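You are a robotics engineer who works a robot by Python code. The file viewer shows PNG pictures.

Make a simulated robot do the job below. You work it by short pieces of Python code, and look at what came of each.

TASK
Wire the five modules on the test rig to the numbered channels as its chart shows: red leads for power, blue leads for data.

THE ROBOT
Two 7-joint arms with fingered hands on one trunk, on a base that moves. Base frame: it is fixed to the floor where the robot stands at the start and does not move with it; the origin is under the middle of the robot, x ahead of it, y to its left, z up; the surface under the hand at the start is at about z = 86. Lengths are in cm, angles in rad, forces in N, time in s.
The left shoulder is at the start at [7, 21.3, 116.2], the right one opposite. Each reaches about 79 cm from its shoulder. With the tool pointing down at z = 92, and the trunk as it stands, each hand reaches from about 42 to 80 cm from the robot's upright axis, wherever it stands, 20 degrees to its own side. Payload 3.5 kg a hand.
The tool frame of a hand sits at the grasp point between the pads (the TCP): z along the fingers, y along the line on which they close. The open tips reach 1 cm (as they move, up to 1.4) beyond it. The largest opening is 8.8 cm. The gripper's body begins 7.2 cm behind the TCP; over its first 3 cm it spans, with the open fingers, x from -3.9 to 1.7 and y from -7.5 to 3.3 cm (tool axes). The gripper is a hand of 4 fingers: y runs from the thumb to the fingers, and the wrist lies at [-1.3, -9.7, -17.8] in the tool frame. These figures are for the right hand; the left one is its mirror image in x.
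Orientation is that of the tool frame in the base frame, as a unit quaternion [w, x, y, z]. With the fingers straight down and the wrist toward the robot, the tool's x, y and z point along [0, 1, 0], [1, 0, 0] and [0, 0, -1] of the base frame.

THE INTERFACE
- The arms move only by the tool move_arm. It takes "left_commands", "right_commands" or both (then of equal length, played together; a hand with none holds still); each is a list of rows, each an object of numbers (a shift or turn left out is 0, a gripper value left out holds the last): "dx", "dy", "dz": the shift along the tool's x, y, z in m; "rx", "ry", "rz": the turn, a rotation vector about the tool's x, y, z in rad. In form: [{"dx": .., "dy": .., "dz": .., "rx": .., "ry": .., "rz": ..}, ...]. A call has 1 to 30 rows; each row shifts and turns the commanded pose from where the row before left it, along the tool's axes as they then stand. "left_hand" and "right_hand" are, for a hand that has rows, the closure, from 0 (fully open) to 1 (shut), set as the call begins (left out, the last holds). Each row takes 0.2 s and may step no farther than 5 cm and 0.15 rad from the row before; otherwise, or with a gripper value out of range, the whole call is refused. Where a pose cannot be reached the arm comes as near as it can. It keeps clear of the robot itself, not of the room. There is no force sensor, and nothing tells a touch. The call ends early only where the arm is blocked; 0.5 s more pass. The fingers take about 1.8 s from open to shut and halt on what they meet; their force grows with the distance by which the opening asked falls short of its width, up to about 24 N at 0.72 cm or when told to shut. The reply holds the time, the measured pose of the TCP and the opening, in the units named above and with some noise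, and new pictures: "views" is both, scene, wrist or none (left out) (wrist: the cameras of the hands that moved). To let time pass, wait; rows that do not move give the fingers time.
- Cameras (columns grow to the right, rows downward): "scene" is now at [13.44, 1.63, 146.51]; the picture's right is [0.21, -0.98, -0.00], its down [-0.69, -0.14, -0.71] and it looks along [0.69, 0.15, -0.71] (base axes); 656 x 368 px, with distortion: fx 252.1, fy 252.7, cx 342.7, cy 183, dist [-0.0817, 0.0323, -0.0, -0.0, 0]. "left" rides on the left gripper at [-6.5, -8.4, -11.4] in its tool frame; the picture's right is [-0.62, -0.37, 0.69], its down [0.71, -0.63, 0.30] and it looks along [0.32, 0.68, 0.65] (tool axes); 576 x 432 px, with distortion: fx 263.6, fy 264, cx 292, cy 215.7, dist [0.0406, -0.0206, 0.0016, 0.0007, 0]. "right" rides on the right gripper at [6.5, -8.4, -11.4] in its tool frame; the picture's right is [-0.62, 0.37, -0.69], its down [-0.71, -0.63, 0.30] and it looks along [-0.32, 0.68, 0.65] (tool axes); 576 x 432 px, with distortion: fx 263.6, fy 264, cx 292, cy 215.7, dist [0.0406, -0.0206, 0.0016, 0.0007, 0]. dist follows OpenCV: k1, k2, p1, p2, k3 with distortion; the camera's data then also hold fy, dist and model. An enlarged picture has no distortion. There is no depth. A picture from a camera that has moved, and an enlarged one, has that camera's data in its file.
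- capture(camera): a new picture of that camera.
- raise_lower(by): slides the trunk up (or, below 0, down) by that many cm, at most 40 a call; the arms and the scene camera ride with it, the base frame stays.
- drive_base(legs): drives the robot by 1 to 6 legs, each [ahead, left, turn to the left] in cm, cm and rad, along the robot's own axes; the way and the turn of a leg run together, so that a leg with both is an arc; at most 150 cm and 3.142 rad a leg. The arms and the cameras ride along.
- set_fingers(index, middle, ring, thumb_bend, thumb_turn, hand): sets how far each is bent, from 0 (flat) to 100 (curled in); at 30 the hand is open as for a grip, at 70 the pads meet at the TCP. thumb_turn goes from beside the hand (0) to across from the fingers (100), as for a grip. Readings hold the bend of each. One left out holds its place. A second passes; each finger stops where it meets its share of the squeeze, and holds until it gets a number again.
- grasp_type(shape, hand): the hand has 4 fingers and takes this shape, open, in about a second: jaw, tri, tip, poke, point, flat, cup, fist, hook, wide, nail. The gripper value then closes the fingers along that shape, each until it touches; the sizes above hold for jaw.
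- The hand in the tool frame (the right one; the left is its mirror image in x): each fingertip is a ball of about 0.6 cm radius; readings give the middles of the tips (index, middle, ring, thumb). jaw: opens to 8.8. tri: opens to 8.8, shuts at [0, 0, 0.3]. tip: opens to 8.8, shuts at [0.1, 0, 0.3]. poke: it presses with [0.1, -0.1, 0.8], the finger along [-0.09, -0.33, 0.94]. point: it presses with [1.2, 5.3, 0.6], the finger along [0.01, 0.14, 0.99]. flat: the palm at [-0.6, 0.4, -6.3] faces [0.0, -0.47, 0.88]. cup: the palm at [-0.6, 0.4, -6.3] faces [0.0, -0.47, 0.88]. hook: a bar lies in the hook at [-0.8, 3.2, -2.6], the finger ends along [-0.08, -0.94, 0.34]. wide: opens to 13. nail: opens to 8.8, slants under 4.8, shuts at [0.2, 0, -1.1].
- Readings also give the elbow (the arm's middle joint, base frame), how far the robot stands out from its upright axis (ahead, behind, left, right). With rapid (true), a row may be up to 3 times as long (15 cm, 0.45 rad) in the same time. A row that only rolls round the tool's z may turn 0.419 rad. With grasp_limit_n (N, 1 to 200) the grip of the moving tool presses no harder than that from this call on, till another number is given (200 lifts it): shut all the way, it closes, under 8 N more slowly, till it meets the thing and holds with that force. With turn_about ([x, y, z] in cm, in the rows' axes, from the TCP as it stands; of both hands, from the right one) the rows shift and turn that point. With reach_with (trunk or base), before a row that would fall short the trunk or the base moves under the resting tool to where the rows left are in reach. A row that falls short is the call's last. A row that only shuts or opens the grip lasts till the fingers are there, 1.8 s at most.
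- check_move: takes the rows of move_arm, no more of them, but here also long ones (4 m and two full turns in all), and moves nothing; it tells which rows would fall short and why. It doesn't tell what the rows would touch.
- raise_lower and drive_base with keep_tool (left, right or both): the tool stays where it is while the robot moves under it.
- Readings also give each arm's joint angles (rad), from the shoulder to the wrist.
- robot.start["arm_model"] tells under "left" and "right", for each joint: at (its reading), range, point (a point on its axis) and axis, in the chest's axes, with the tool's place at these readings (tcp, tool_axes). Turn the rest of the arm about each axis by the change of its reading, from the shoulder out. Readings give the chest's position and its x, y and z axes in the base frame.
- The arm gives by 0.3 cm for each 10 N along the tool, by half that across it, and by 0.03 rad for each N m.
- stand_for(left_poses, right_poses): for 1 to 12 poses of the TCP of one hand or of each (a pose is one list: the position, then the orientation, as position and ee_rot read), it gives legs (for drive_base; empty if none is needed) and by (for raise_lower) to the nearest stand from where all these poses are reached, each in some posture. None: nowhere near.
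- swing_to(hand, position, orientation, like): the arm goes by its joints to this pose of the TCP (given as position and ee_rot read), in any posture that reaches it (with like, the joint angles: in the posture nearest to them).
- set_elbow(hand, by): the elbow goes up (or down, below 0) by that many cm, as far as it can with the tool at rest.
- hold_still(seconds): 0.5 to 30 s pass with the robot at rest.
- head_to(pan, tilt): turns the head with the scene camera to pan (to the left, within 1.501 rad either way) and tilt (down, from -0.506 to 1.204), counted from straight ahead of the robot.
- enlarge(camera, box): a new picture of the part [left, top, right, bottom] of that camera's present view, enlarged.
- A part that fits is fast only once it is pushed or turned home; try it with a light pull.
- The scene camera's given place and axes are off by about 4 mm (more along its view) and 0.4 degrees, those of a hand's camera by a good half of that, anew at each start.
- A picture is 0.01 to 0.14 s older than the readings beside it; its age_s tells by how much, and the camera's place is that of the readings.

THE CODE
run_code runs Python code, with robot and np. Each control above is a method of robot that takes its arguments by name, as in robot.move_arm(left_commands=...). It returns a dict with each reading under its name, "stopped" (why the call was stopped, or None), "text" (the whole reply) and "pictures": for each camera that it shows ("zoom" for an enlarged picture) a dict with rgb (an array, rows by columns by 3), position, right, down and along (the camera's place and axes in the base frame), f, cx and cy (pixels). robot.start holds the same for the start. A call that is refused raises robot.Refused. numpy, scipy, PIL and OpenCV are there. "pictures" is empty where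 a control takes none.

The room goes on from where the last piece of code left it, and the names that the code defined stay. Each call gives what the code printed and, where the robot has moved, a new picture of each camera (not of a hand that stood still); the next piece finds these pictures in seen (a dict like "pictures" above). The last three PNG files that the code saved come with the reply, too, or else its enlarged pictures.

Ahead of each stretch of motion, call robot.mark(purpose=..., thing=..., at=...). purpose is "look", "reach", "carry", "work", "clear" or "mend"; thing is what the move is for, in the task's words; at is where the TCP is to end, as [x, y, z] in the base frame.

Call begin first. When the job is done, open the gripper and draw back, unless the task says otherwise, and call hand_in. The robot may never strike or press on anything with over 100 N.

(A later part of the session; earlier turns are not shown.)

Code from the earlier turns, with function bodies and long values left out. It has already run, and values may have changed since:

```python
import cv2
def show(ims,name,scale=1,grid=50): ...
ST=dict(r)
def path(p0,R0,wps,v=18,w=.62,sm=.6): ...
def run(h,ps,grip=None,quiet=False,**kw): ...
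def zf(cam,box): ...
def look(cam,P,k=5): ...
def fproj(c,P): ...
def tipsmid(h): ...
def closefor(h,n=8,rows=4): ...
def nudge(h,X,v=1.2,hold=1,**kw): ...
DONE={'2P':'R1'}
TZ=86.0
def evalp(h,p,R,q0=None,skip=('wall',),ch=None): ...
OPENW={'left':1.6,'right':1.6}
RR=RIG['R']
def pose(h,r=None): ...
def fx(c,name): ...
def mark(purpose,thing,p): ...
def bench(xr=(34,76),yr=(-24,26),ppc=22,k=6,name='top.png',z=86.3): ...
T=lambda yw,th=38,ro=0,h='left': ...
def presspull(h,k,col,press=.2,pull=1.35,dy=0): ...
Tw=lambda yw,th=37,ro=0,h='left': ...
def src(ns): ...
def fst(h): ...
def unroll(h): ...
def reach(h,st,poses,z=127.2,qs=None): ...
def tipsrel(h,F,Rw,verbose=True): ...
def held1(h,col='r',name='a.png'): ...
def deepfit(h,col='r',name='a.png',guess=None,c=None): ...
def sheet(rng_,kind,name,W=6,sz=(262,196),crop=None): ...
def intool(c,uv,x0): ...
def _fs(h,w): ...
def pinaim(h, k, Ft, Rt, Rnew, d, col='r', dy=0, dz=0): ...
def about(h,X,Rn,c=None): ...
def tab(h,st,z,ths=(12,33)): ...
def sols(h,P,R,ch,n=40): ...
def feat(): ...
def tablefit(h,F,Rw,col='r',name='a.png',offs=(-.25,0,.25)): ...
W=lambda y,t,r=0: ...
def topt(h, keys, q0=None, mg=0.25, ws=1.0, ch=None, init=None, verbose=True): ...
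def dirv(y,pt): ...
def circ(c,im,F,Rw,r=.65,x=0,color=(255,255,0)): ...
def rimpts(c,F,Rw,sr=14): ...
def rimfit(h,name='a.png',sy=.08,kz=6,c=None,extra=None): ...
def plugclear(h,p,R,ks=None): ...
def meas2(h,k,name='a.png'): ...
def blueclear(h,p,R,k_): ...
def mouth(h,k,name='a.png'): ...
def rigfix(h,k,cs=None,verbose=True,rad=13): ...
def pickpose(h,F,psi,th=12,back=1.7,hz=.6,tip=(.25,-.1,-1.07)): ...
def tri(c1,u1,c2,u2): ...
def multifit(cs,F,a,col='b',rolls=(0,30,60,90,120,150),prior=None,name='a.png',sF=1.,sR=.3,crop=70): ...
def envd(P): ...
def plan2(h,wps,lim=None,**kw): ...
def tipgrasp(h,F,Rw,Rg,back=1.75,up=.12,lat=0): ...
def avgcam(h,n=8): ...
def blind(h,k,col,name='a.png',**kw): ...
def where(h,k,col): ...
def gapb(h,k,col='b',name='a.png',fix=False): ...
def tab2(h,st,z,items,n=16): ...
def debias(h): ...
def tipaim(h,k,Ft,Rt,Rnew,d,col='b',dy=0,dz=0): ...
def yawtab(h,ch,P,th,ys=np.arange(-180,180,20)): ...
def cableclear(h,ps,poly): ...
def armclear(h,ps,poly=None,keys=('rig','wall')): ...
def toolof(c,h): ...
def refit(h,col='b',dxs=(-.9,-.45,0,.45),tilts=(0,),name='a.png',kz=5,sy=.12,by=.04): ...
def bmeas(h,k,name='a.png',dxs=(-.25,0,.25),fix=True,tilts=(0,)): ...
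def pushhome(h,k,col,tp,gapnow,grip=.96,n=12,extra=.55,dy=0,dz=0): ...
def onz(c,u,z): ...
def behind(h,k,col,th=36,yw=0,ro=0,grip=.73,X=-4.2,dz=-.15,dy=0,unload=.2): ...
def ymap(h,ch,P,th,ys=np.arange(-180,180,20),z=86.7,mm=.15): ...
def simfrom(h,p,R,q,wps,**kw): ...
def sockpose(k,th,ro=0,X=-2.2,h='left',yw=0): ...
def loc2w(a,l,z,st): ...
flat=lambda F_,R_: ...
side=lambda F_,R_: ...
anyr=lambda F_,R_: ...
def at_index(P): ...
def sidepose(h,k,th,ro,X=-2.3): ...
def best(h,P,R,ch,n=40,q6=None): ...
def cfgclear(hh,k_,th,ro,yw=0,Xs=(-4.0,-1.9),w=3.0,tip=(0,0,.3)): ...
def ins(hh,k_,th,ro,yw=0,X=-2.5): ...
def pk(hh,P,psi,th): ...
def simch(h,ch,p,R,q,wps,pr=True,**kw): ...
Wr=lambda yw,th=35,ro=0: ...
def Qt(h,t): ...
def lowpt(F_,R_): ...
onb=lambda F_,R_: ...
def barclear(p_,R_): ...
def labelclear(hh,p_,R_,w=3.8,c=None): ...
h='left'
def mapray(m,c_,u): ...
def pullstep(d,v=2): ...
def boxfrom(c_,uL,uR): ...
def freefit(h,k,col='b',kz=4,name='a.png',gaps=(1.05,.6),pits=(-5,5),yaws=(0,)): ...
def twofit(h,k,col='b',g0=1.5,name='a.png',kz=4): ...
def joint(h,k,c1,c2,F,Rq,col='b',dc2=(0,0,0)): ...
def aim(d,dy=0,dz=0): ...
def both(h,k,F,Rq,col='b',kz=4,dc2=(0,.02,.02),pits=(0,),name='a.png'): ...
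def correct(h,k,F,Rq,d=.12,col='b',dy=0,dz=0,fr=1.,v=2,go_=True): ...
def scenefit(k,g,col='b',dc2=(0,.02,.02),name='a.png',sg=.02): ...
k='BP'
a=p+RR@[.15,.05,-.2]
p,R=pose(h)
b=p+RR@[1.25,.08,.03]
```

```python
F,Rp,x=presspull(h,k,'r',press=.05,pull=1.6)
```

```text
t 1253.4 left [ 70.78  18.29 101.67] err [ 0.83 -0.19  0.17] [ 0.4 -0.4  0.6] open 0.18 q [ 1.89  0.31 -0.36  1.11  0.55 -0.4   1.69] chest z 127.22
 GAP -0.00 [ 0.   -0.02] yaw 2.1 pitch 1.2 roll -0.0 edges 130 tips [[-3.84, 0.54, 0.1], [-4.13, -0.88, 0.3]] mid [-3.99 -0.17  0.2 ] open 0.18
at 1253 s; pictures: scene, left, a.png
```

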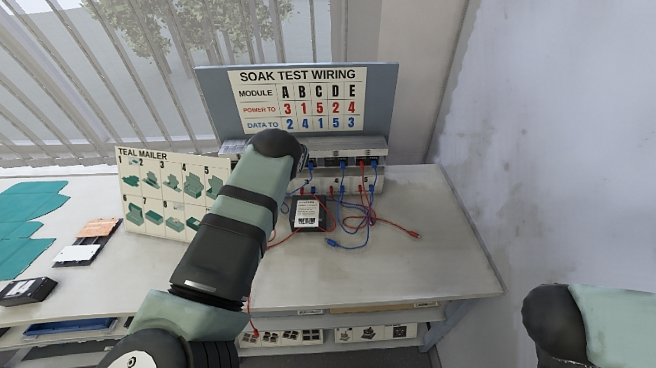

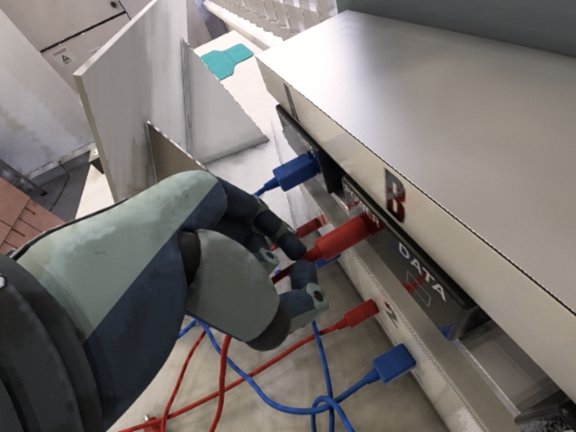

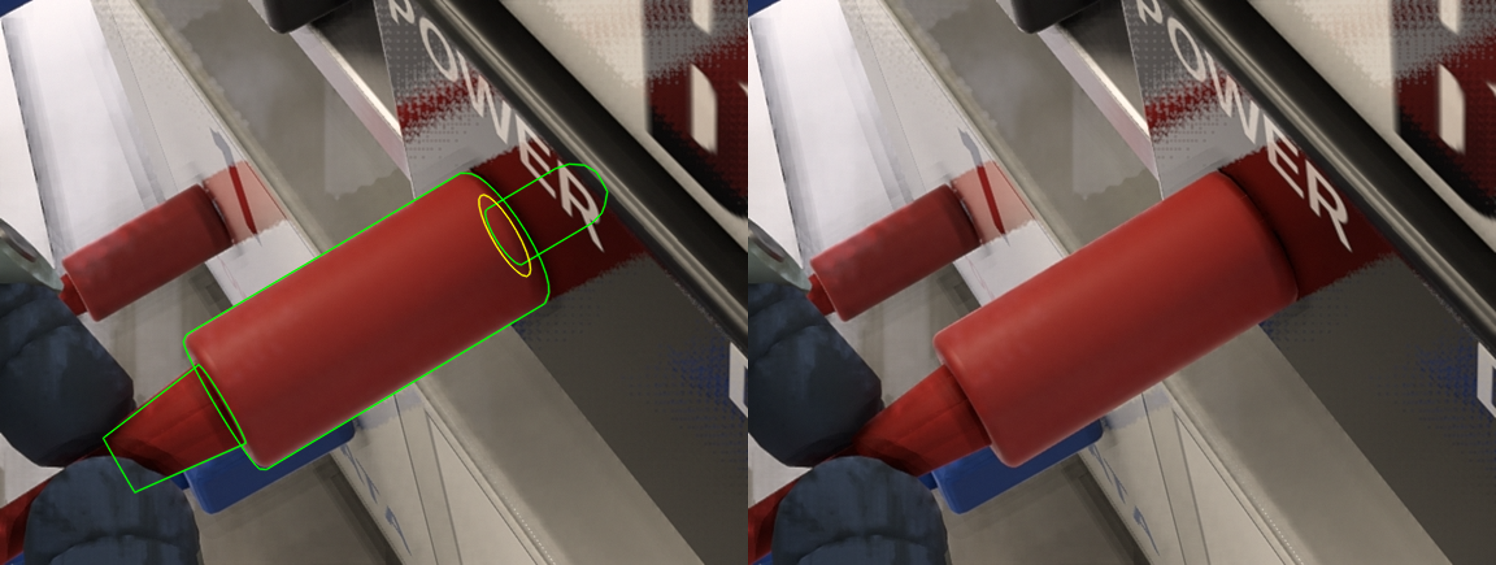

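```python
DONE['BP']='R3'
cs=bench((44,80),(-38,8),ppc=26,k=6,name='top.png')
c=look('scene',[[66,-14,90]],4.5);show([c['rgb']],'a.png',scale=2.2,grid=0)
```

```text
at 1253 s; pictures: top.png, a.png
```

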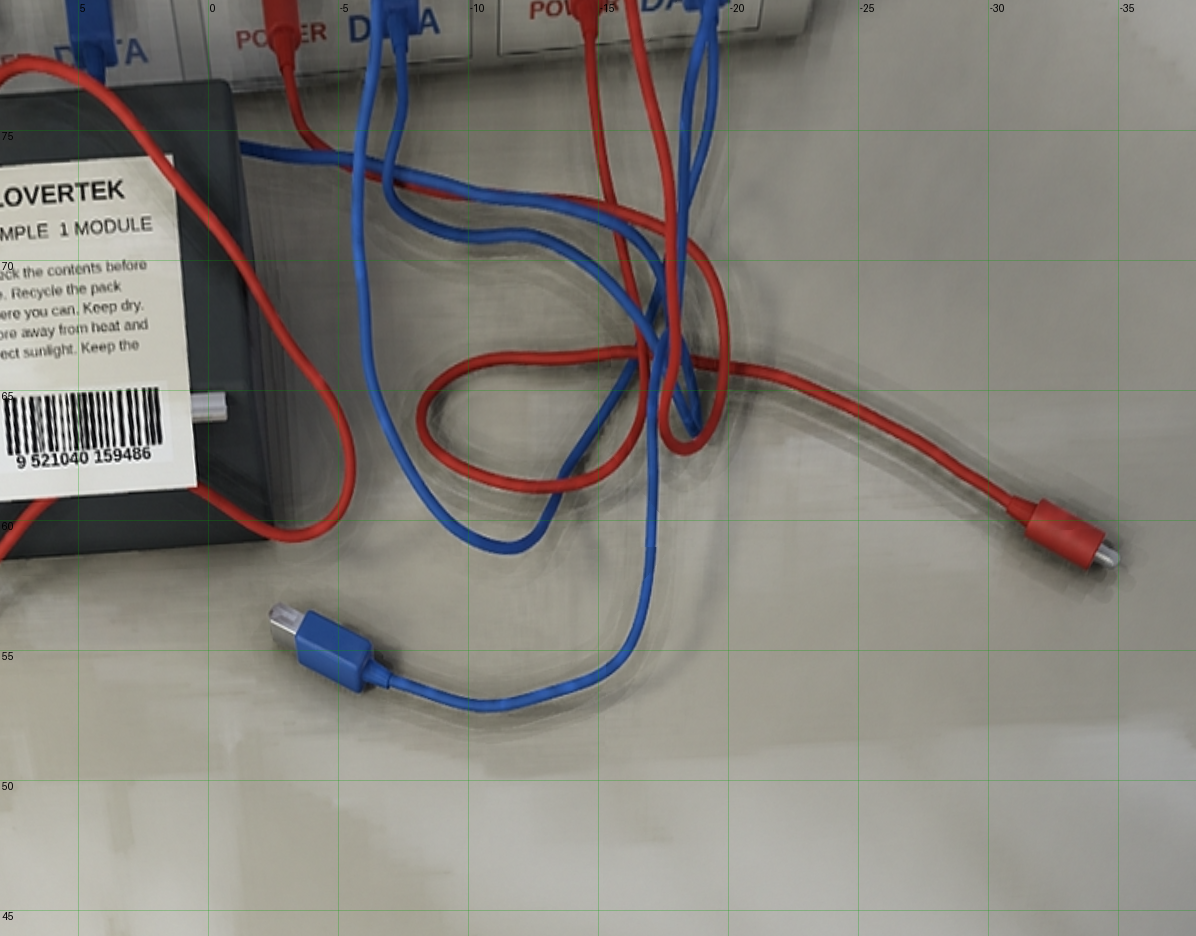

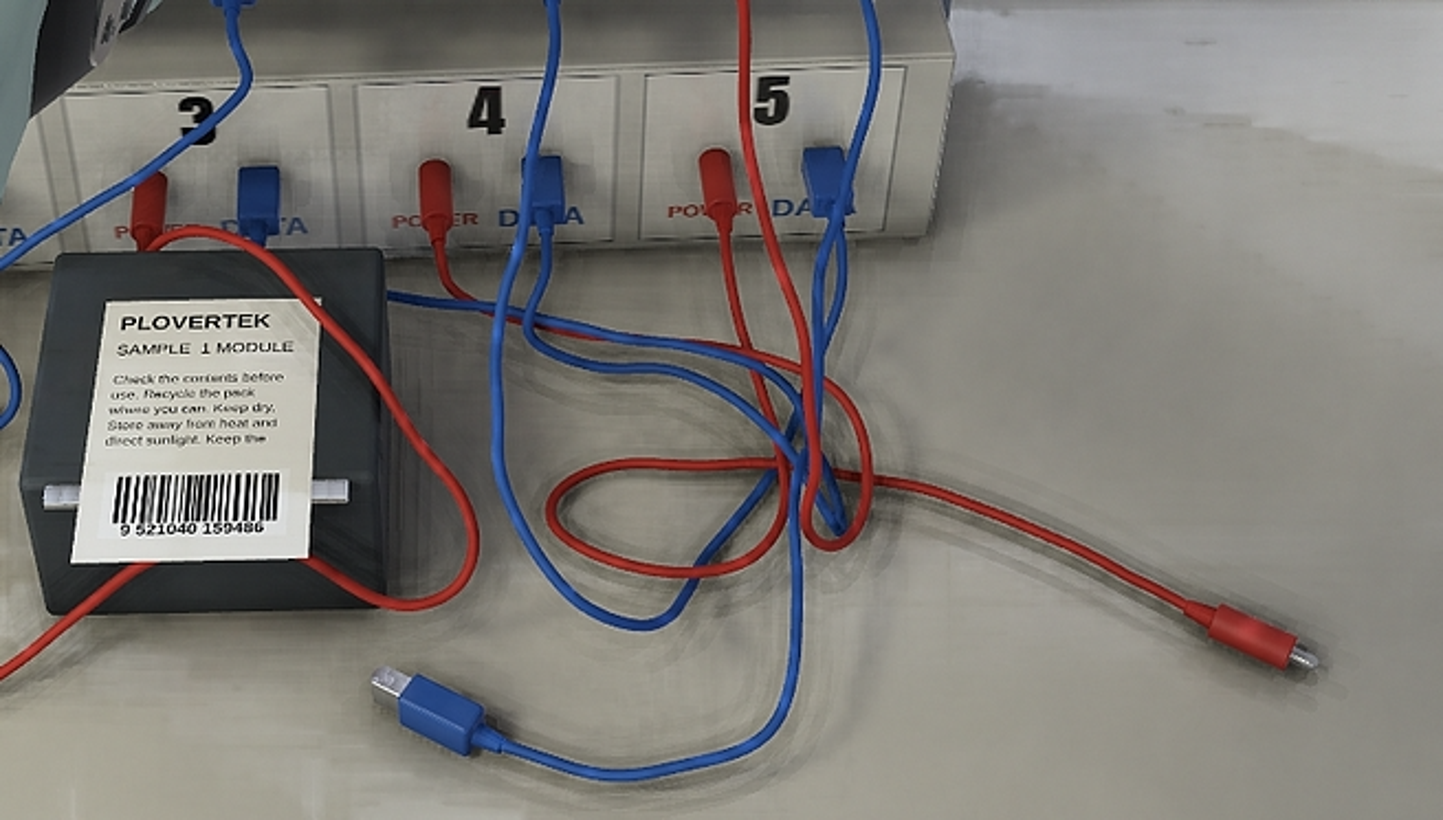

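```python
c=look('scene',[[66,-17,87]],14);show([c['rgb']],'a.png',scale=2.6,grid=0)
c=look('scene',[[55,-5,86.7]],16);cP4=c;show([c['rgb']],'b.png',scale=1.5)
```

```text
at 1253 s; pictures: a.png, b.png
```

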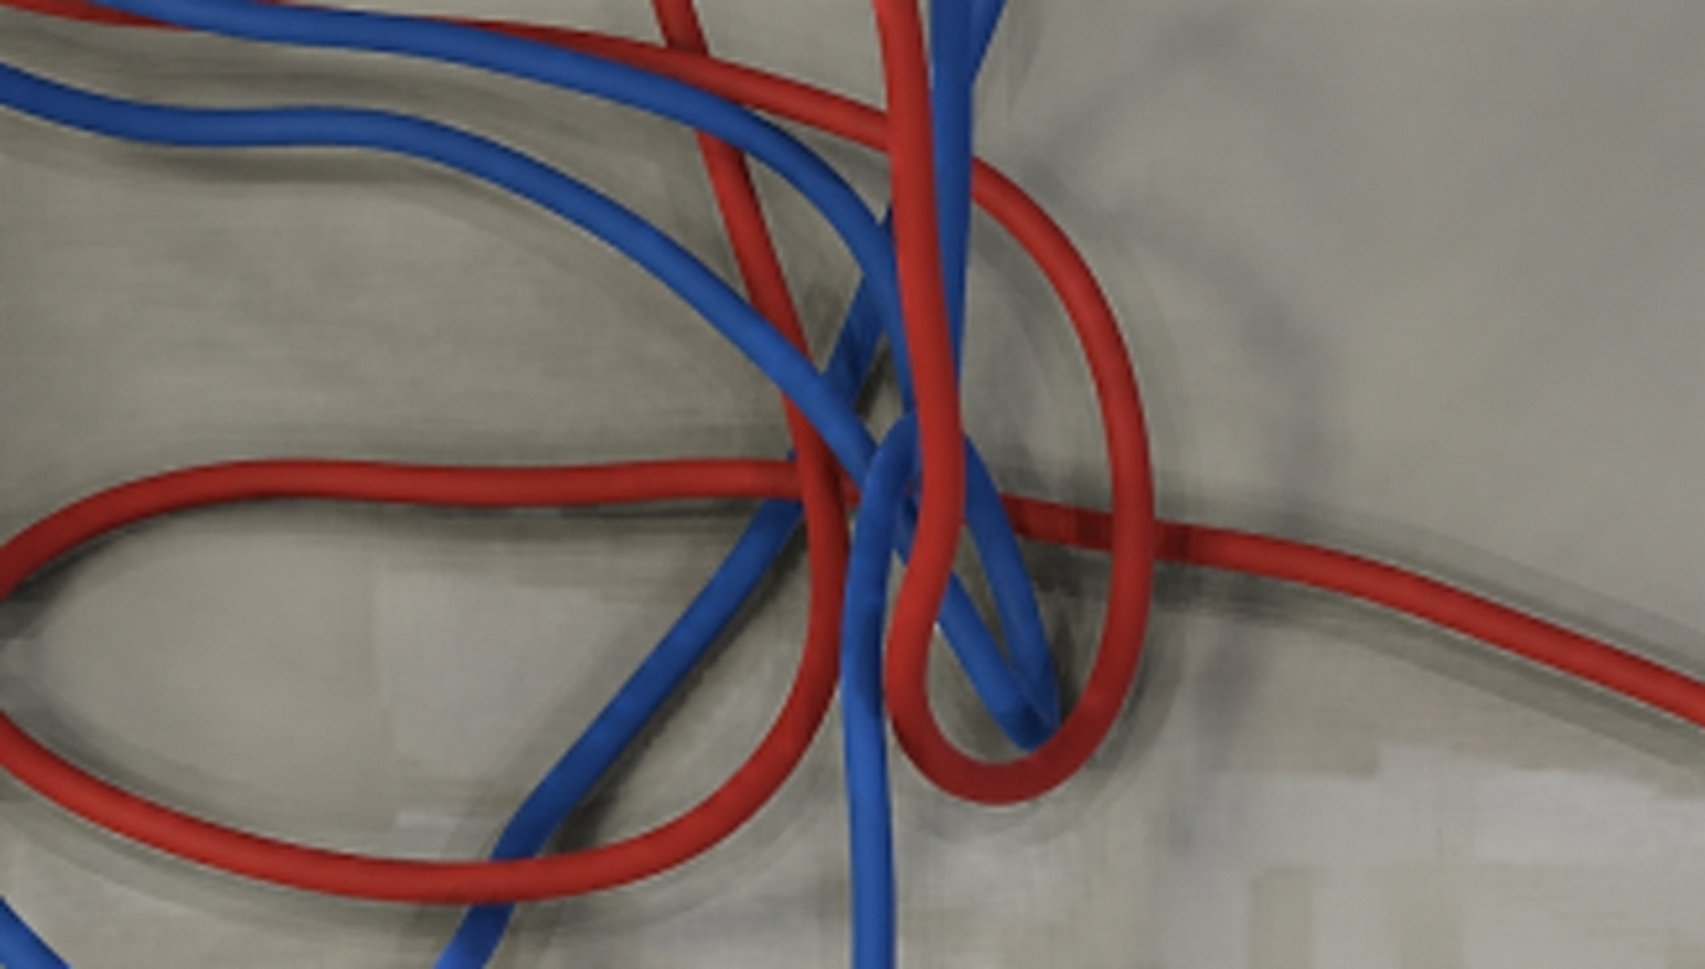

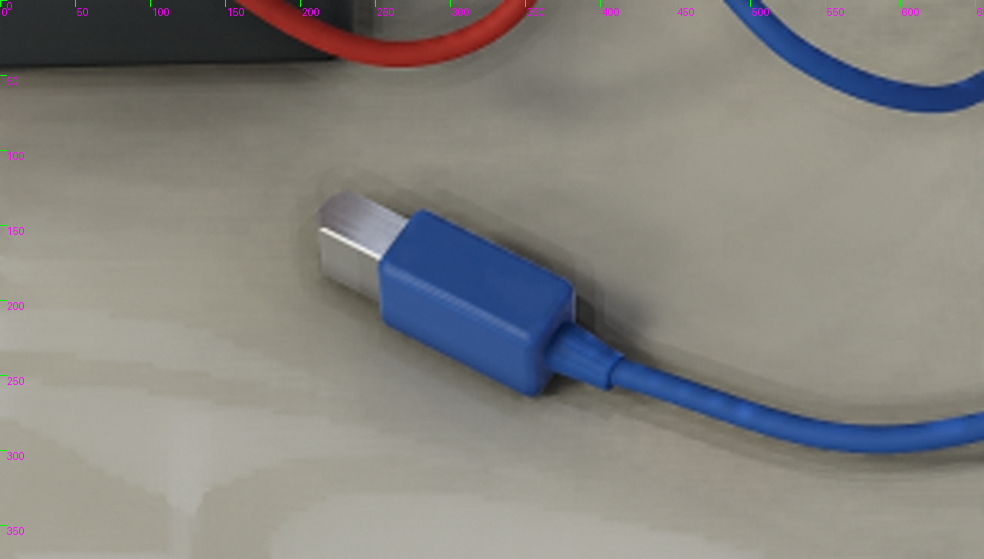

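```python
p,R=pose(h);OPENW[h]=2.0;w1=p+RR@[-1.0,0,3.0];w2=np.array([52,12,106.]);R2w=T(-4,18,0,h)
ps=plan2(h,[(w1,R,8),(w2,R2w)])
mark('clear','red plug in BP',w2)
if plan2.ok: run(h,[(p,R)]*2+ps,grip=.78,grasp_limit_n=10)
c=fx(robot.capture(camera='left')['pictures']['left'],'left');show([c['rgb']],'a.png',scale=2.4,grid=0)
```

```text
sim rows 11 err 0.00 margin 0.50 q [ 2.41  0.16 -0.18  2.01  0.72 -0.24  1.75] elbow [ 32.   1. 147.] {'rig': (3.5, 40, 0), 'board': (4.5, 42, 4), 'table': (15.7, 46, 0), 'wall': (51.0, 49, 10), 'box': (10.5, 44, 0)} 
check: every row is in reach 
t 1257.6 left [ 52.11  12.11 106.05] err [0.11 0.11 0.05] [ 0.  -0.2 -0.3] open 1.94 q [ 2.4   0.09 -0.26  2.02  0.61 -0.25  1.78] chest z 127.39
at 1258 s; pictures: scene, left, a.png
```

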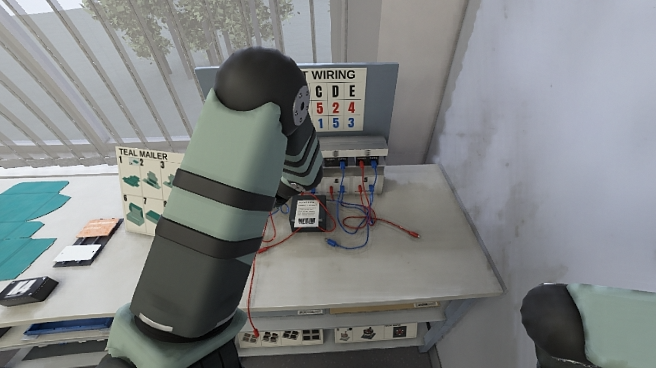

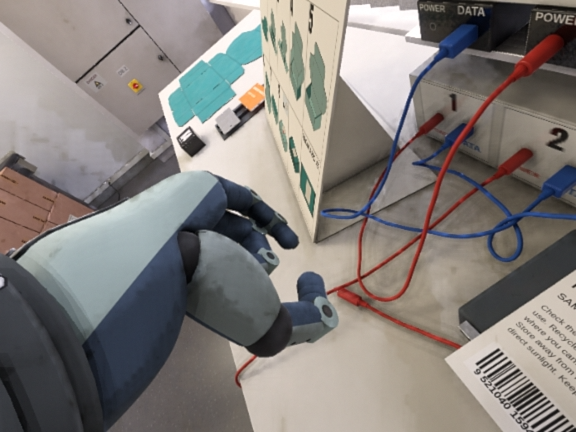

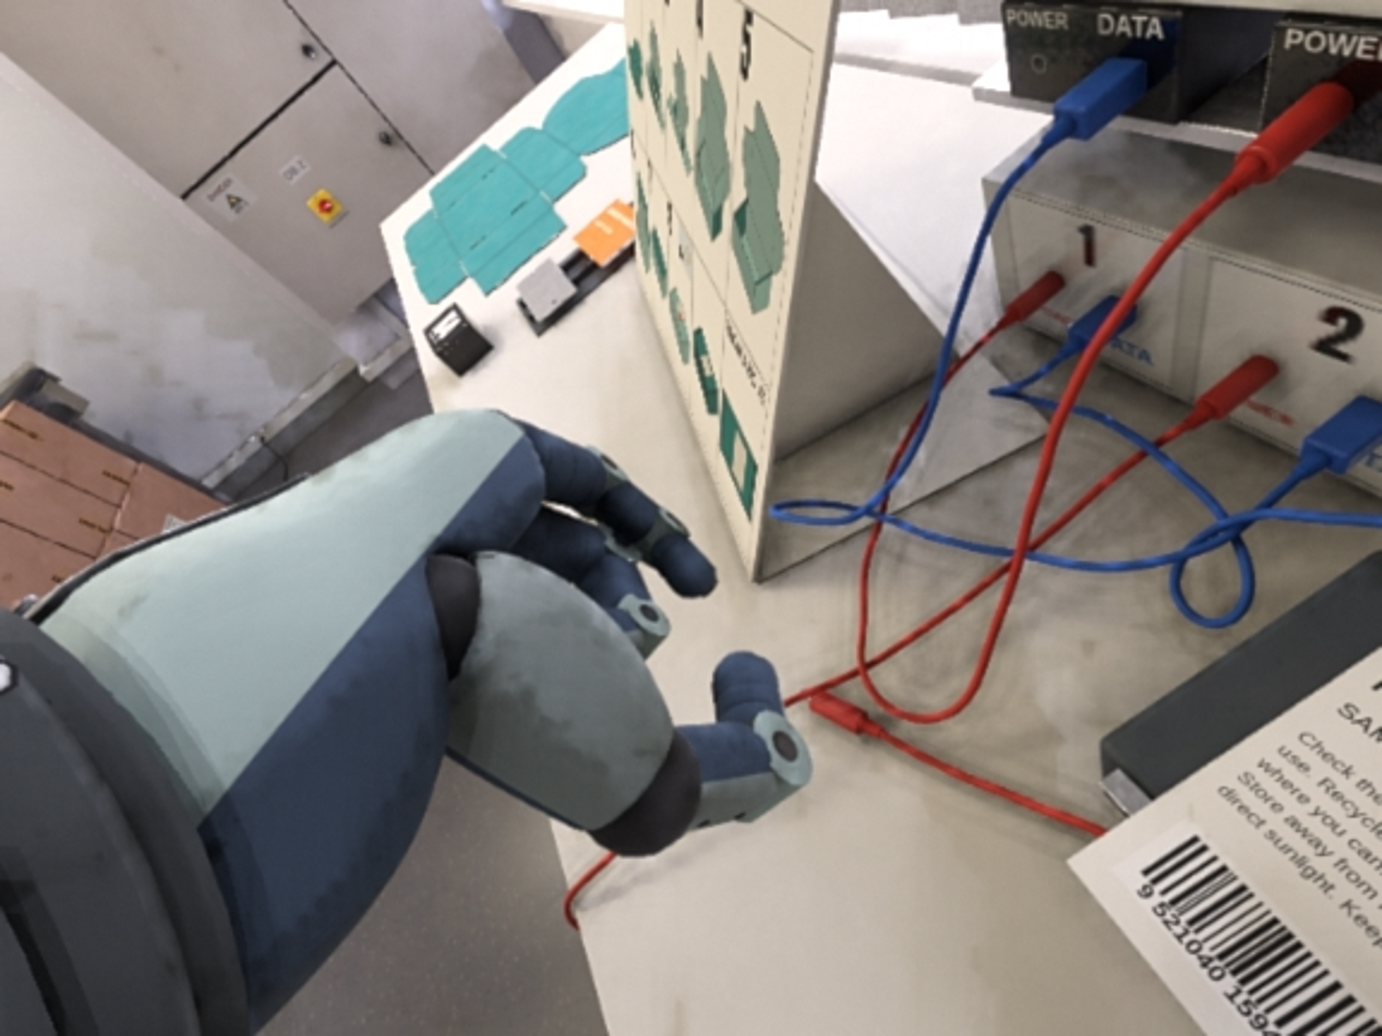

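```python
c1=zf('left',[300,255,420,345]);c2=zf('scene',[225,290,305,350]);c4=zf('scene',[235,225,315,285])
show([c1['rgb'],c2['rgb'],c4['rgb']],'a.png',scale=1.05)
for u in [(336,292),(360,303),(238,385),(345,285)]: print(u,onz(c,u,TZ+.5).round(1))
```

```text
(336, 292) [49.5 18.9 86.5]
(360, 303) [51.4 16.1 86.5]
(238, 385) [32.7 15.5 86.5]
(345, 285) [50.9 19.  86.5]
at 1258 s; pictures: a.png
```

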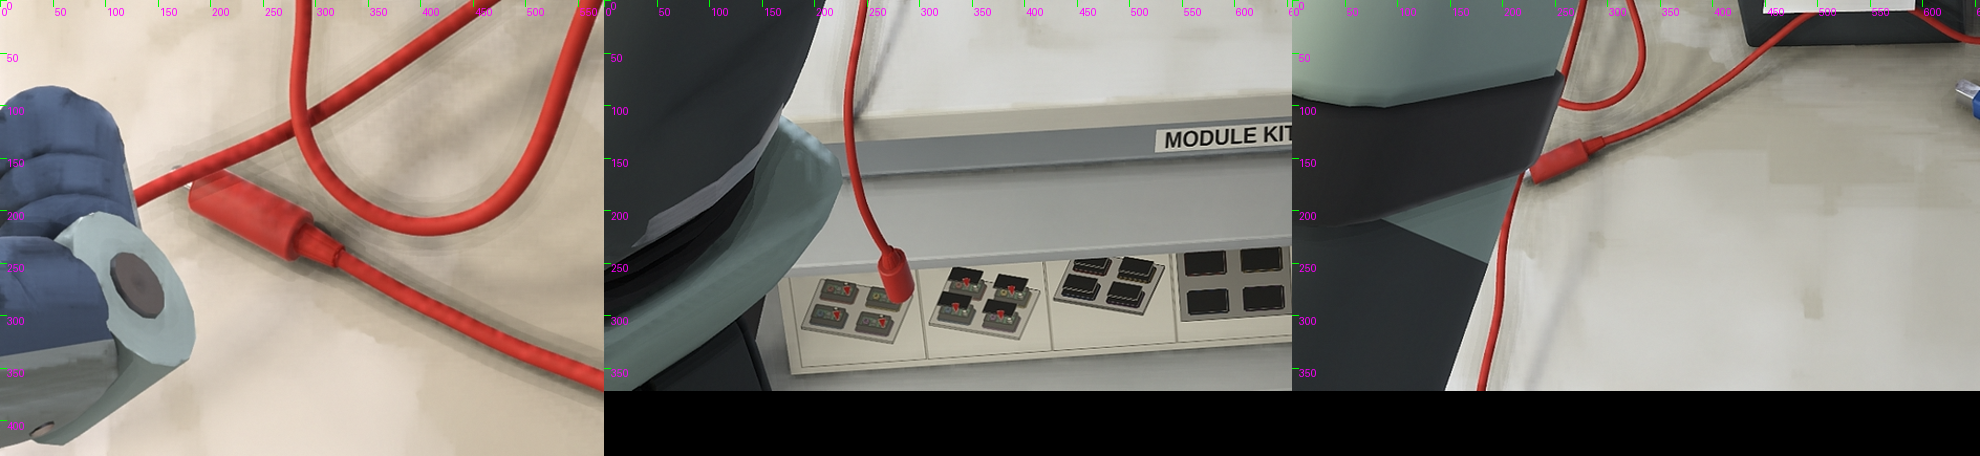

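```python
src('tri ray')
cS=look('scene',[[40,17,86]],5);cL=look('left',[[36,16,86]],3)
show([cS['rgb'],cL['rgb']],'a.png',scale=1.4)
for P_,ps_ in (((36.5,16.2,85.5),-167),((40,14,100),-150),((46,9,97),-115),((47,10,86),-110),((43,0,85.5),-110)):
    e,mg,cl,qq=evalp(h,np.array(P_),Tw(ps_,8,0,h),q0=[1.92,.26,-.24,2,-.54,.65,-.38]);print(P_,ps_,'err %.2f margin %.2f'%(e,mg),{a:b[0] for a,b in cl.items()},qq.round(2))
```

```text
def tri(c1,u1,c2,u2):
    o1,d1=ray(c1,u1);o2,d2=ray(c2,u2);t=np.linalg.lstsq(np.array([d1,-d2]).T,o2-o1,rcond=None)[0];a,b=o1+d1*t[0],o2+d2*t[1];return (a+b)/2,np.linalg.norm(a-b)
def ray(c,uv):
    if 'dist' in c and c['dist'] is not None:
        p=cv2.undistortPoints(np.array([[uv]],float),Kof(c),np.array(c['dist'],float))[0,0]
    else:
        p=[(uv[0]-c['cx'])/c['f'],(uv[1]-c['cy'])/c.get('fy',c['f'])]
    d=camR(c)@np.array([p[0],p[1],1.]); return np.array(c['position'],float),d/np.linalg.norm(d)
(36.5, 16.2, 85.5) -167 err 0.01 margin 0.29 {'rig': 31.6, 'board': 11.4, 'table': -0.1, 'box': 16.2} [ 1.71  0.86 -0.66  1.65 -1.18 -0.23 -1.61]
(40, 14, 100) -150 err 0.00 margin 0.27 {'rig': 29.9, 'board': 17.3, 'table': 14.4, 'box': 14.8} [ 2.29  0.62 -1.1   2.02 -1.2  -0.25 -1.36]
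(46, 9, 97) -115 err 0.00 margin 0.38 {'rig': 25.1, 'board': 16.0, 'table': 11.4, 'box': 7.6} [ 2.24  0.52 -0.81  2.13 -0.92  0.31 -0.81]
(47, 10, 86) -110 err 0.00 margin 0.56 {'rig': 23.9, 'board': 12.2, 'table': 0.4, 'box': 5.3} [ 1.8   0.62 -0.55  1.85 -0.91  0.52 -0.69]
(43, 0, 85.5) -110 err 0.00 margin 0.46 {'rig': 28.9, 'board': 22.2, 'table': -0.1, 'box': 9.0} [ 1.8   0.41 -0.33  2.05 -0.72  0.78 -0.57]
at 1258 s; pictures: a.png
```

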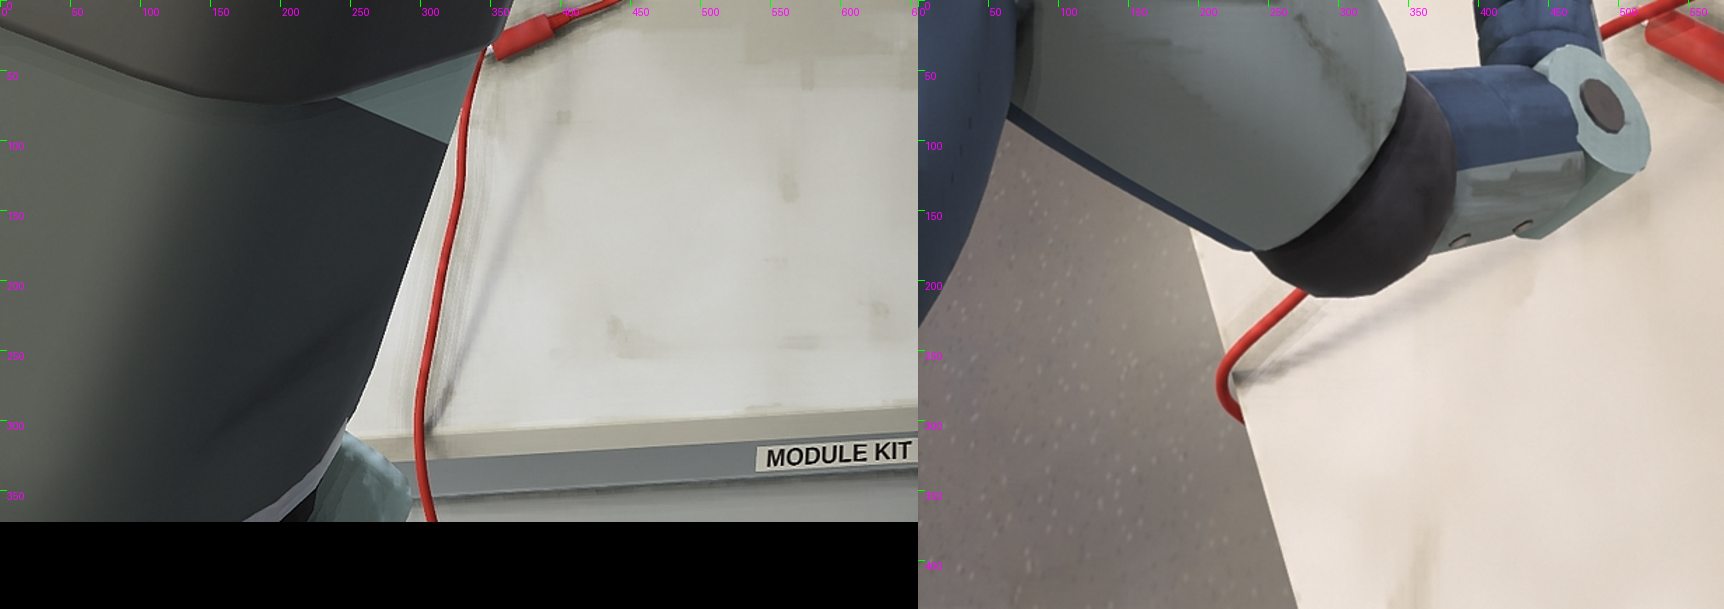

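```python
def polytri(c1,poly,c2,u):
    P=np.concatenate([np.linspace(a,b,30) for a,b in zip(poly[:-1],poly[1:])]);o=[tri(c1,q,c2,u) for q in P];i=int(np.argmin([a[1] for a in o]));return o[i][0].round(2),round(o[i][1],2)
pS=np.array([(346,35),(333,75),(329,110),(328,140),(320,175),(312,215),(304,255),(299,295),(301,330),(308,370)],float)
for u in [(275,209),(250,228),(228,248),(217,275),(228,299),(490,25),(540,3)]: print(u,polytri(cS,pS,cL,u))
```

```text
(275, 209) (array([35.88, 17.49, 86.16]), np.float64(0.0))
(250, 228) (array([34.8 , 17.13, 86.71]), np.float64(0.01))
(228, 248) (array([33.55, 16.88, 86.75]), np.float64(0.0))
(217, 275) (array([31.86, 16.63, 85.44]), np.float64(0.0))
(228, 299) (array([30.37, 16.42, 82.77]), np.float64(0.01))
(490, 25) (array([48.53, 18.75, 87.52]), np.float64(0.0))
(540, 3) (array([50.01, 21.4 , 81.04]), np.float64(0.01))
at 1258 s; pictures: none, as the robot has not moved
```

```python
Rg=Tw(-168,5,0,h);tipl=np.array([-.25,-.1,-1.07]);Pc=np.array([37.3,17.5,TZ+.55]);pg=Pc-Rg@tipl
OPENW[h]=2.0
ps=plan2(h,[(np.array([45,13,102.]),Tw(-80,10,0,h)),(pg+[1,-.5,8],Tw(-155,6,0,h)),(pg+[0,0,4.2],Rg)],w=.7)
mark('reach','red lead from channel 2, hanging over the bench edge',pg)
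if plan2.ok:
    run(h,ps,grip=.79);fst(h)
    cL2=look('left',[[35,17,86.5]],2);show([cL2['rgb']],'a.png',scale=2)
```

```text
sim rows 25 err 0.00 margin 0.12 q [ 2.11  0.94 -0.8   1.78 -0.96 -0.37 -1.75] elbow [ 35.  22. 134.] {'rig': (21.3, 36, 0), 'board': (12.7, 19, 24), 'table': (4.1, 40, 24), 'wall': (50.8, 51, 0), 'box': (12.9, 41, 13)} 
check: every row is in reach 
t 1262.9 left [37.31 17.49 89.79] err [-0.16  0.06  0.13] [-0.2 -0.4  0.2] open 1.89 q [ 2.26  1.01 -0.82  1.81 -0.79 -0.43 -1.83] chest z 127.38
 open 1.89 tips [[-0.18, 1.57, -0.96], [-0.21, -1.61, -1.07]] dist 3.18 bend [71.0, 93.0, 95.0, 50.0, 100.0] t 1262.9
at 1263 s; pictures: scene, left, a.png
```

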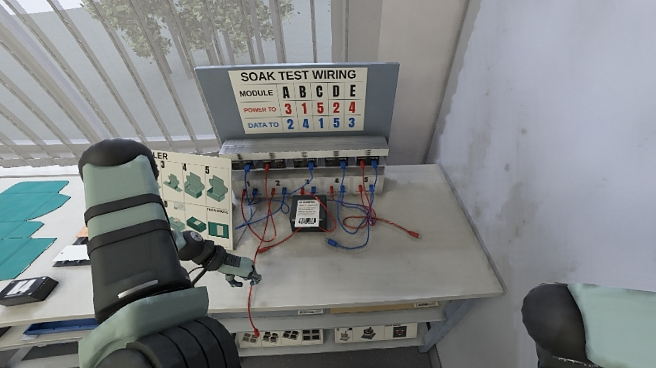

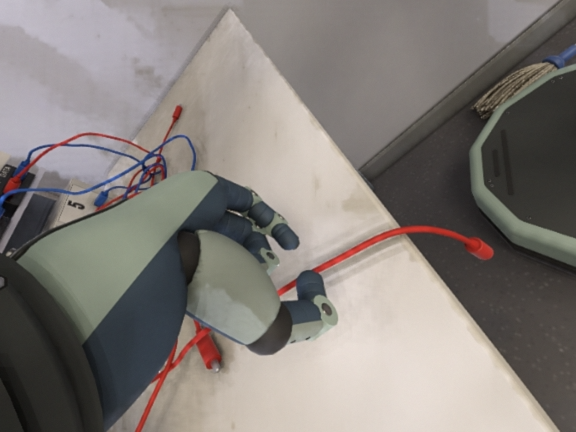

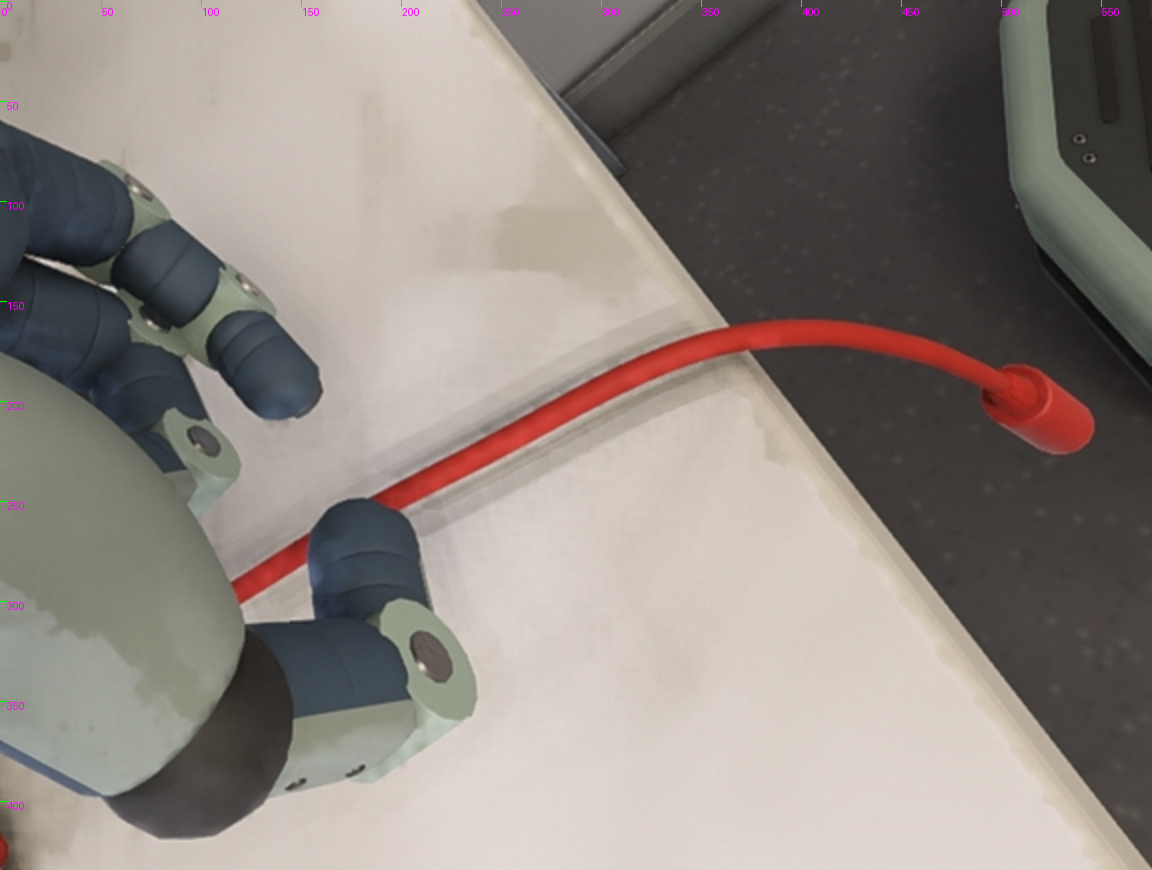

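```python
pS2=np.array([(346,35),(333,75),(329,110),(328,140),(320,175),(312,215),(304,255),(299,295),(301,330),(308,370)],float)
for u in [(120,294),(150,276),(195,248),(240,225),(290,197),(330,178),(365,168),(400,166)]: print(u,polytri(cS,pS2,cL2,u))
cS2=look('scene',[[30,14,78]],10);cL3=zf('left',[440,210,520,270])
show([cS2['rgb'],cL3['rgb']],'a.png',scale=1.4)
```

```text
(120, 294) (array([40.76, 17.27, 88.39]), np.float64(0.02))
(150, 276) (array([39.52, 17.19, 88.28]), np.float64(0.02))
(195, 248) (array([37.71, 17.05, 88.09]), np.float64(0.03))
(240, 225) (array([36.18, 16.98, 87.77]), np.float64(0.04))
(290, 197) (array([34.45, 16.84, 87.43]), np.float64(0.02))
(330, 178) (array([33.24, 16.74, 87.  ]), np.float64(0.01))
(365, 168) (array([32.34, 16.64, 86.25]), np.float64(0.02))
(400, 166) (array([31.56, 16.59, 85.1 ]), np.float64(0.03))
at 1263 s; pictures: a.png
```

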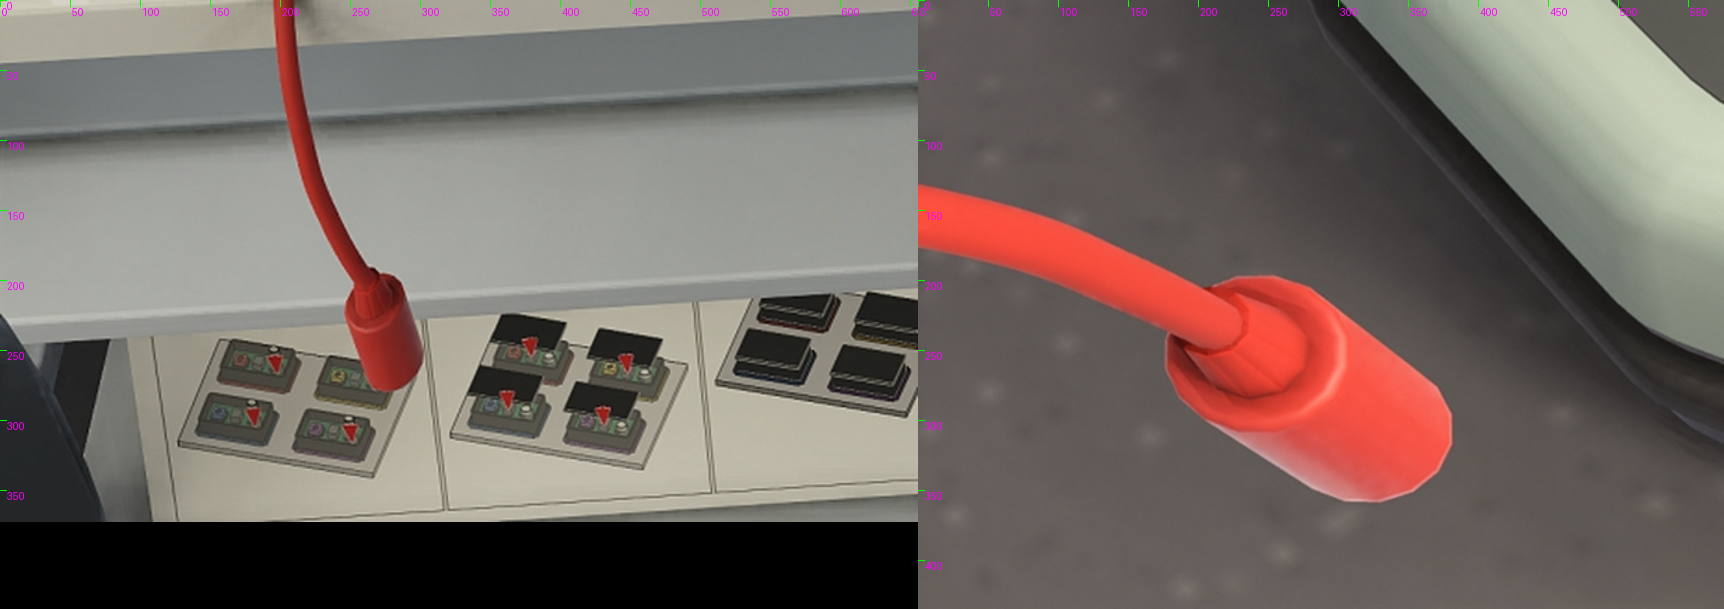

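```python
print(tri(cS2,(261,200),cL3,(222,228)),tri(cS2,(280,262),cL3,(335,305)))
print(tipsmid(h))
```

```text
(array([29.436, 16.103, 77.772]), np.float64(0.1573533040844546)) (array([28.791, 16.2  , 73.937]), np.float64(0.12206919898483228))
[37.209 17.494 90.819]
at 1263 s; pictures: none, as the robot has not moved
```

```python
p,R=pose(h);Pc=np.array([35.7,16.94,87.55]);Rg=Tw(-174,3,0,h);pg=Pc-Rg@np.array([-.22,-.15,-1.07])
mark('reach','red lead from channel 2, hanging over the bench edge',pg)
run(h,path(p,R,[(pg+[0,0,1.5],Rg),(pg,Rg)],v=5,sm=.4)+[(pg,Rg)],grip=.83);fst(h);print(tipsmid(h))
cL2=look('left',[tipsmid(h)],5);cS=look('scene',[tipsmid(h)],14)
p,R=toolof(cL2,h);im=np.ascontiguousarray(cL2['rgb']).copy()
for t_ in np.array(ST[h+'_fingertips'])[[0,3]]@R.T+p:
    u=fproj(cL2,np.array([t_]))[0];cv2.circle(im,(int(u[0]),int(u[1])),3,(0,255,255),-1)
u=fproj(cL2,np.array([p+R@[-.22,-.15,-1.07]]))[0];cv2.circle(im,(int(u[0]),int(u[1])),3,(0,255,0),-1)
show([im,cS['rgb']],'a.png',scale=1.5)
```

```text
t 1264.4 left [35.81 16.79 86.43] err [-0.07 -0.02 -0.04] [ 0.5  0.2 -0.1] open 1.5 q [ 2.12  1.06 -0.68  1.79 -0.74 -0.38 -1.98] chest z 127.38
 open 1.5 tips [[-0.14, 1.4, -1.0], [-0.2, -1.37, -1.25]] dist 2.78 bend [72.0, 93.0, 95.0, 50.0, 100.0] t 1264.4
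[35.699 16.753 87.562]
at 1264 s; pictures: scene, left, a.png
```

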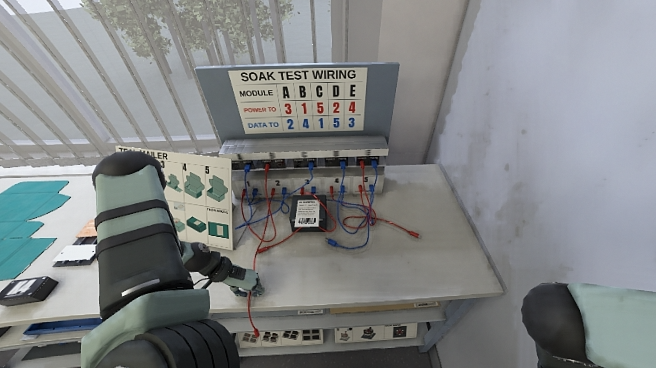

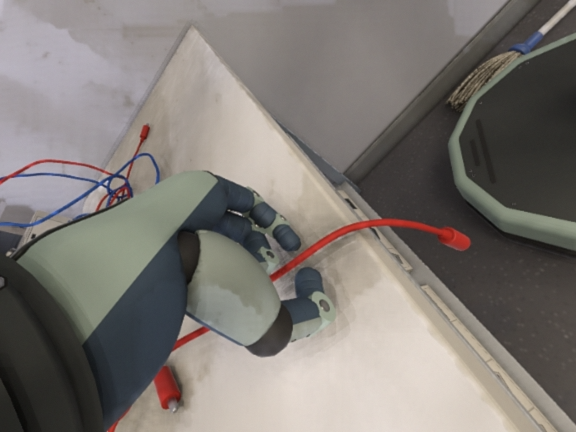

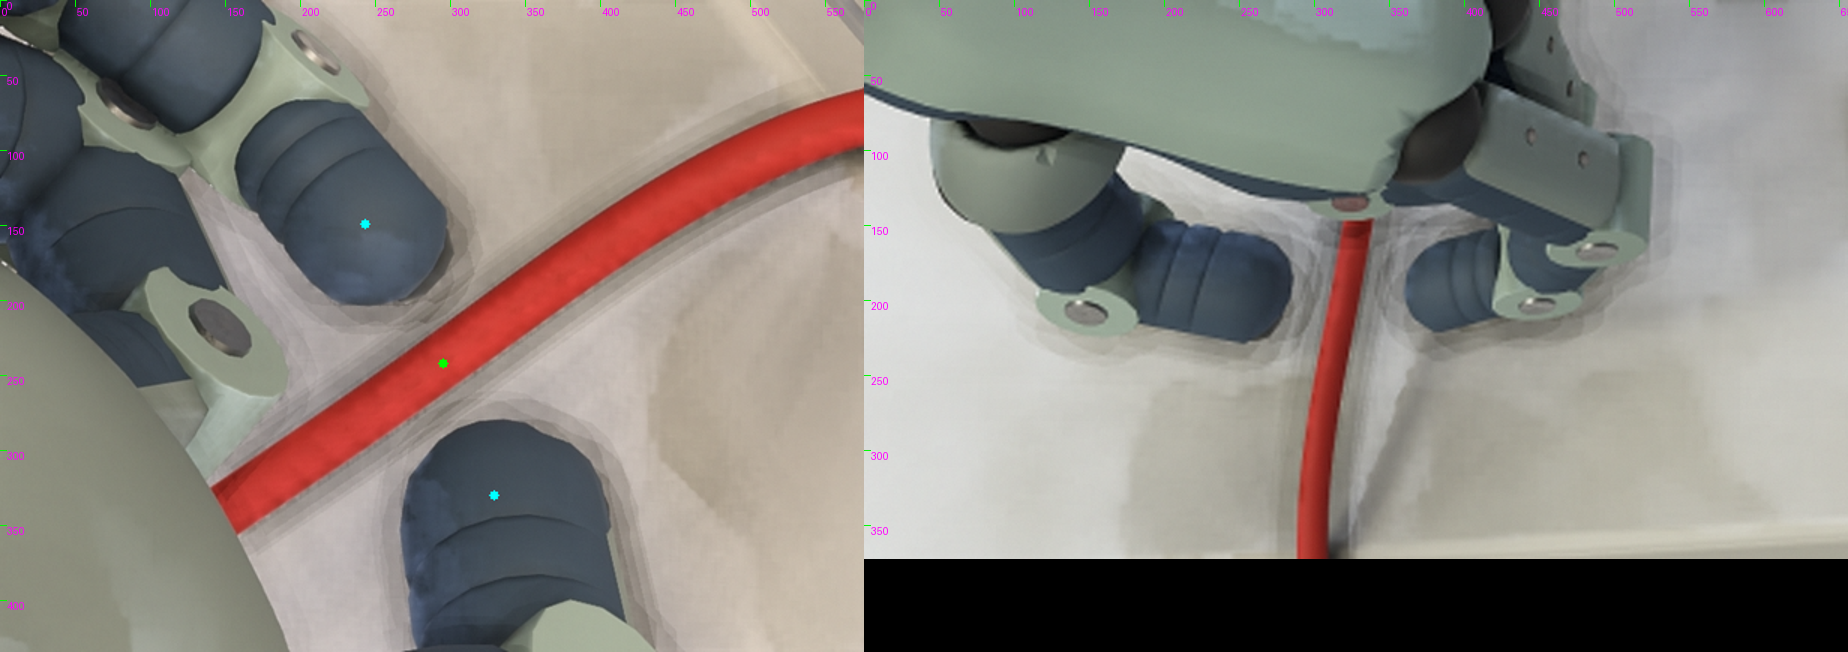

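```python
closefor(h,6,5);fst(h)
cL2=look('left',[tipsmid(h)],5);cS=look('scene',[tipsmid(h)],14);show([cL2['rgb'],cS['rgb']],'a.png',scale=1.4,grid=0)
```

```text
t 1266.5 open 0.01 [-0.28  0.56 -0.86 -0.24 -0.86 -1.07]
 open 0.01 tips [[-0.28, 0.56, -0.86], [-0.24, -0.86, -1.07]] dist 1.44 bend [75.0, 98.0, 99.0, 52.0, 100.0] t 1266.5
at 1267 s; pictures: scene, left, a.png
```

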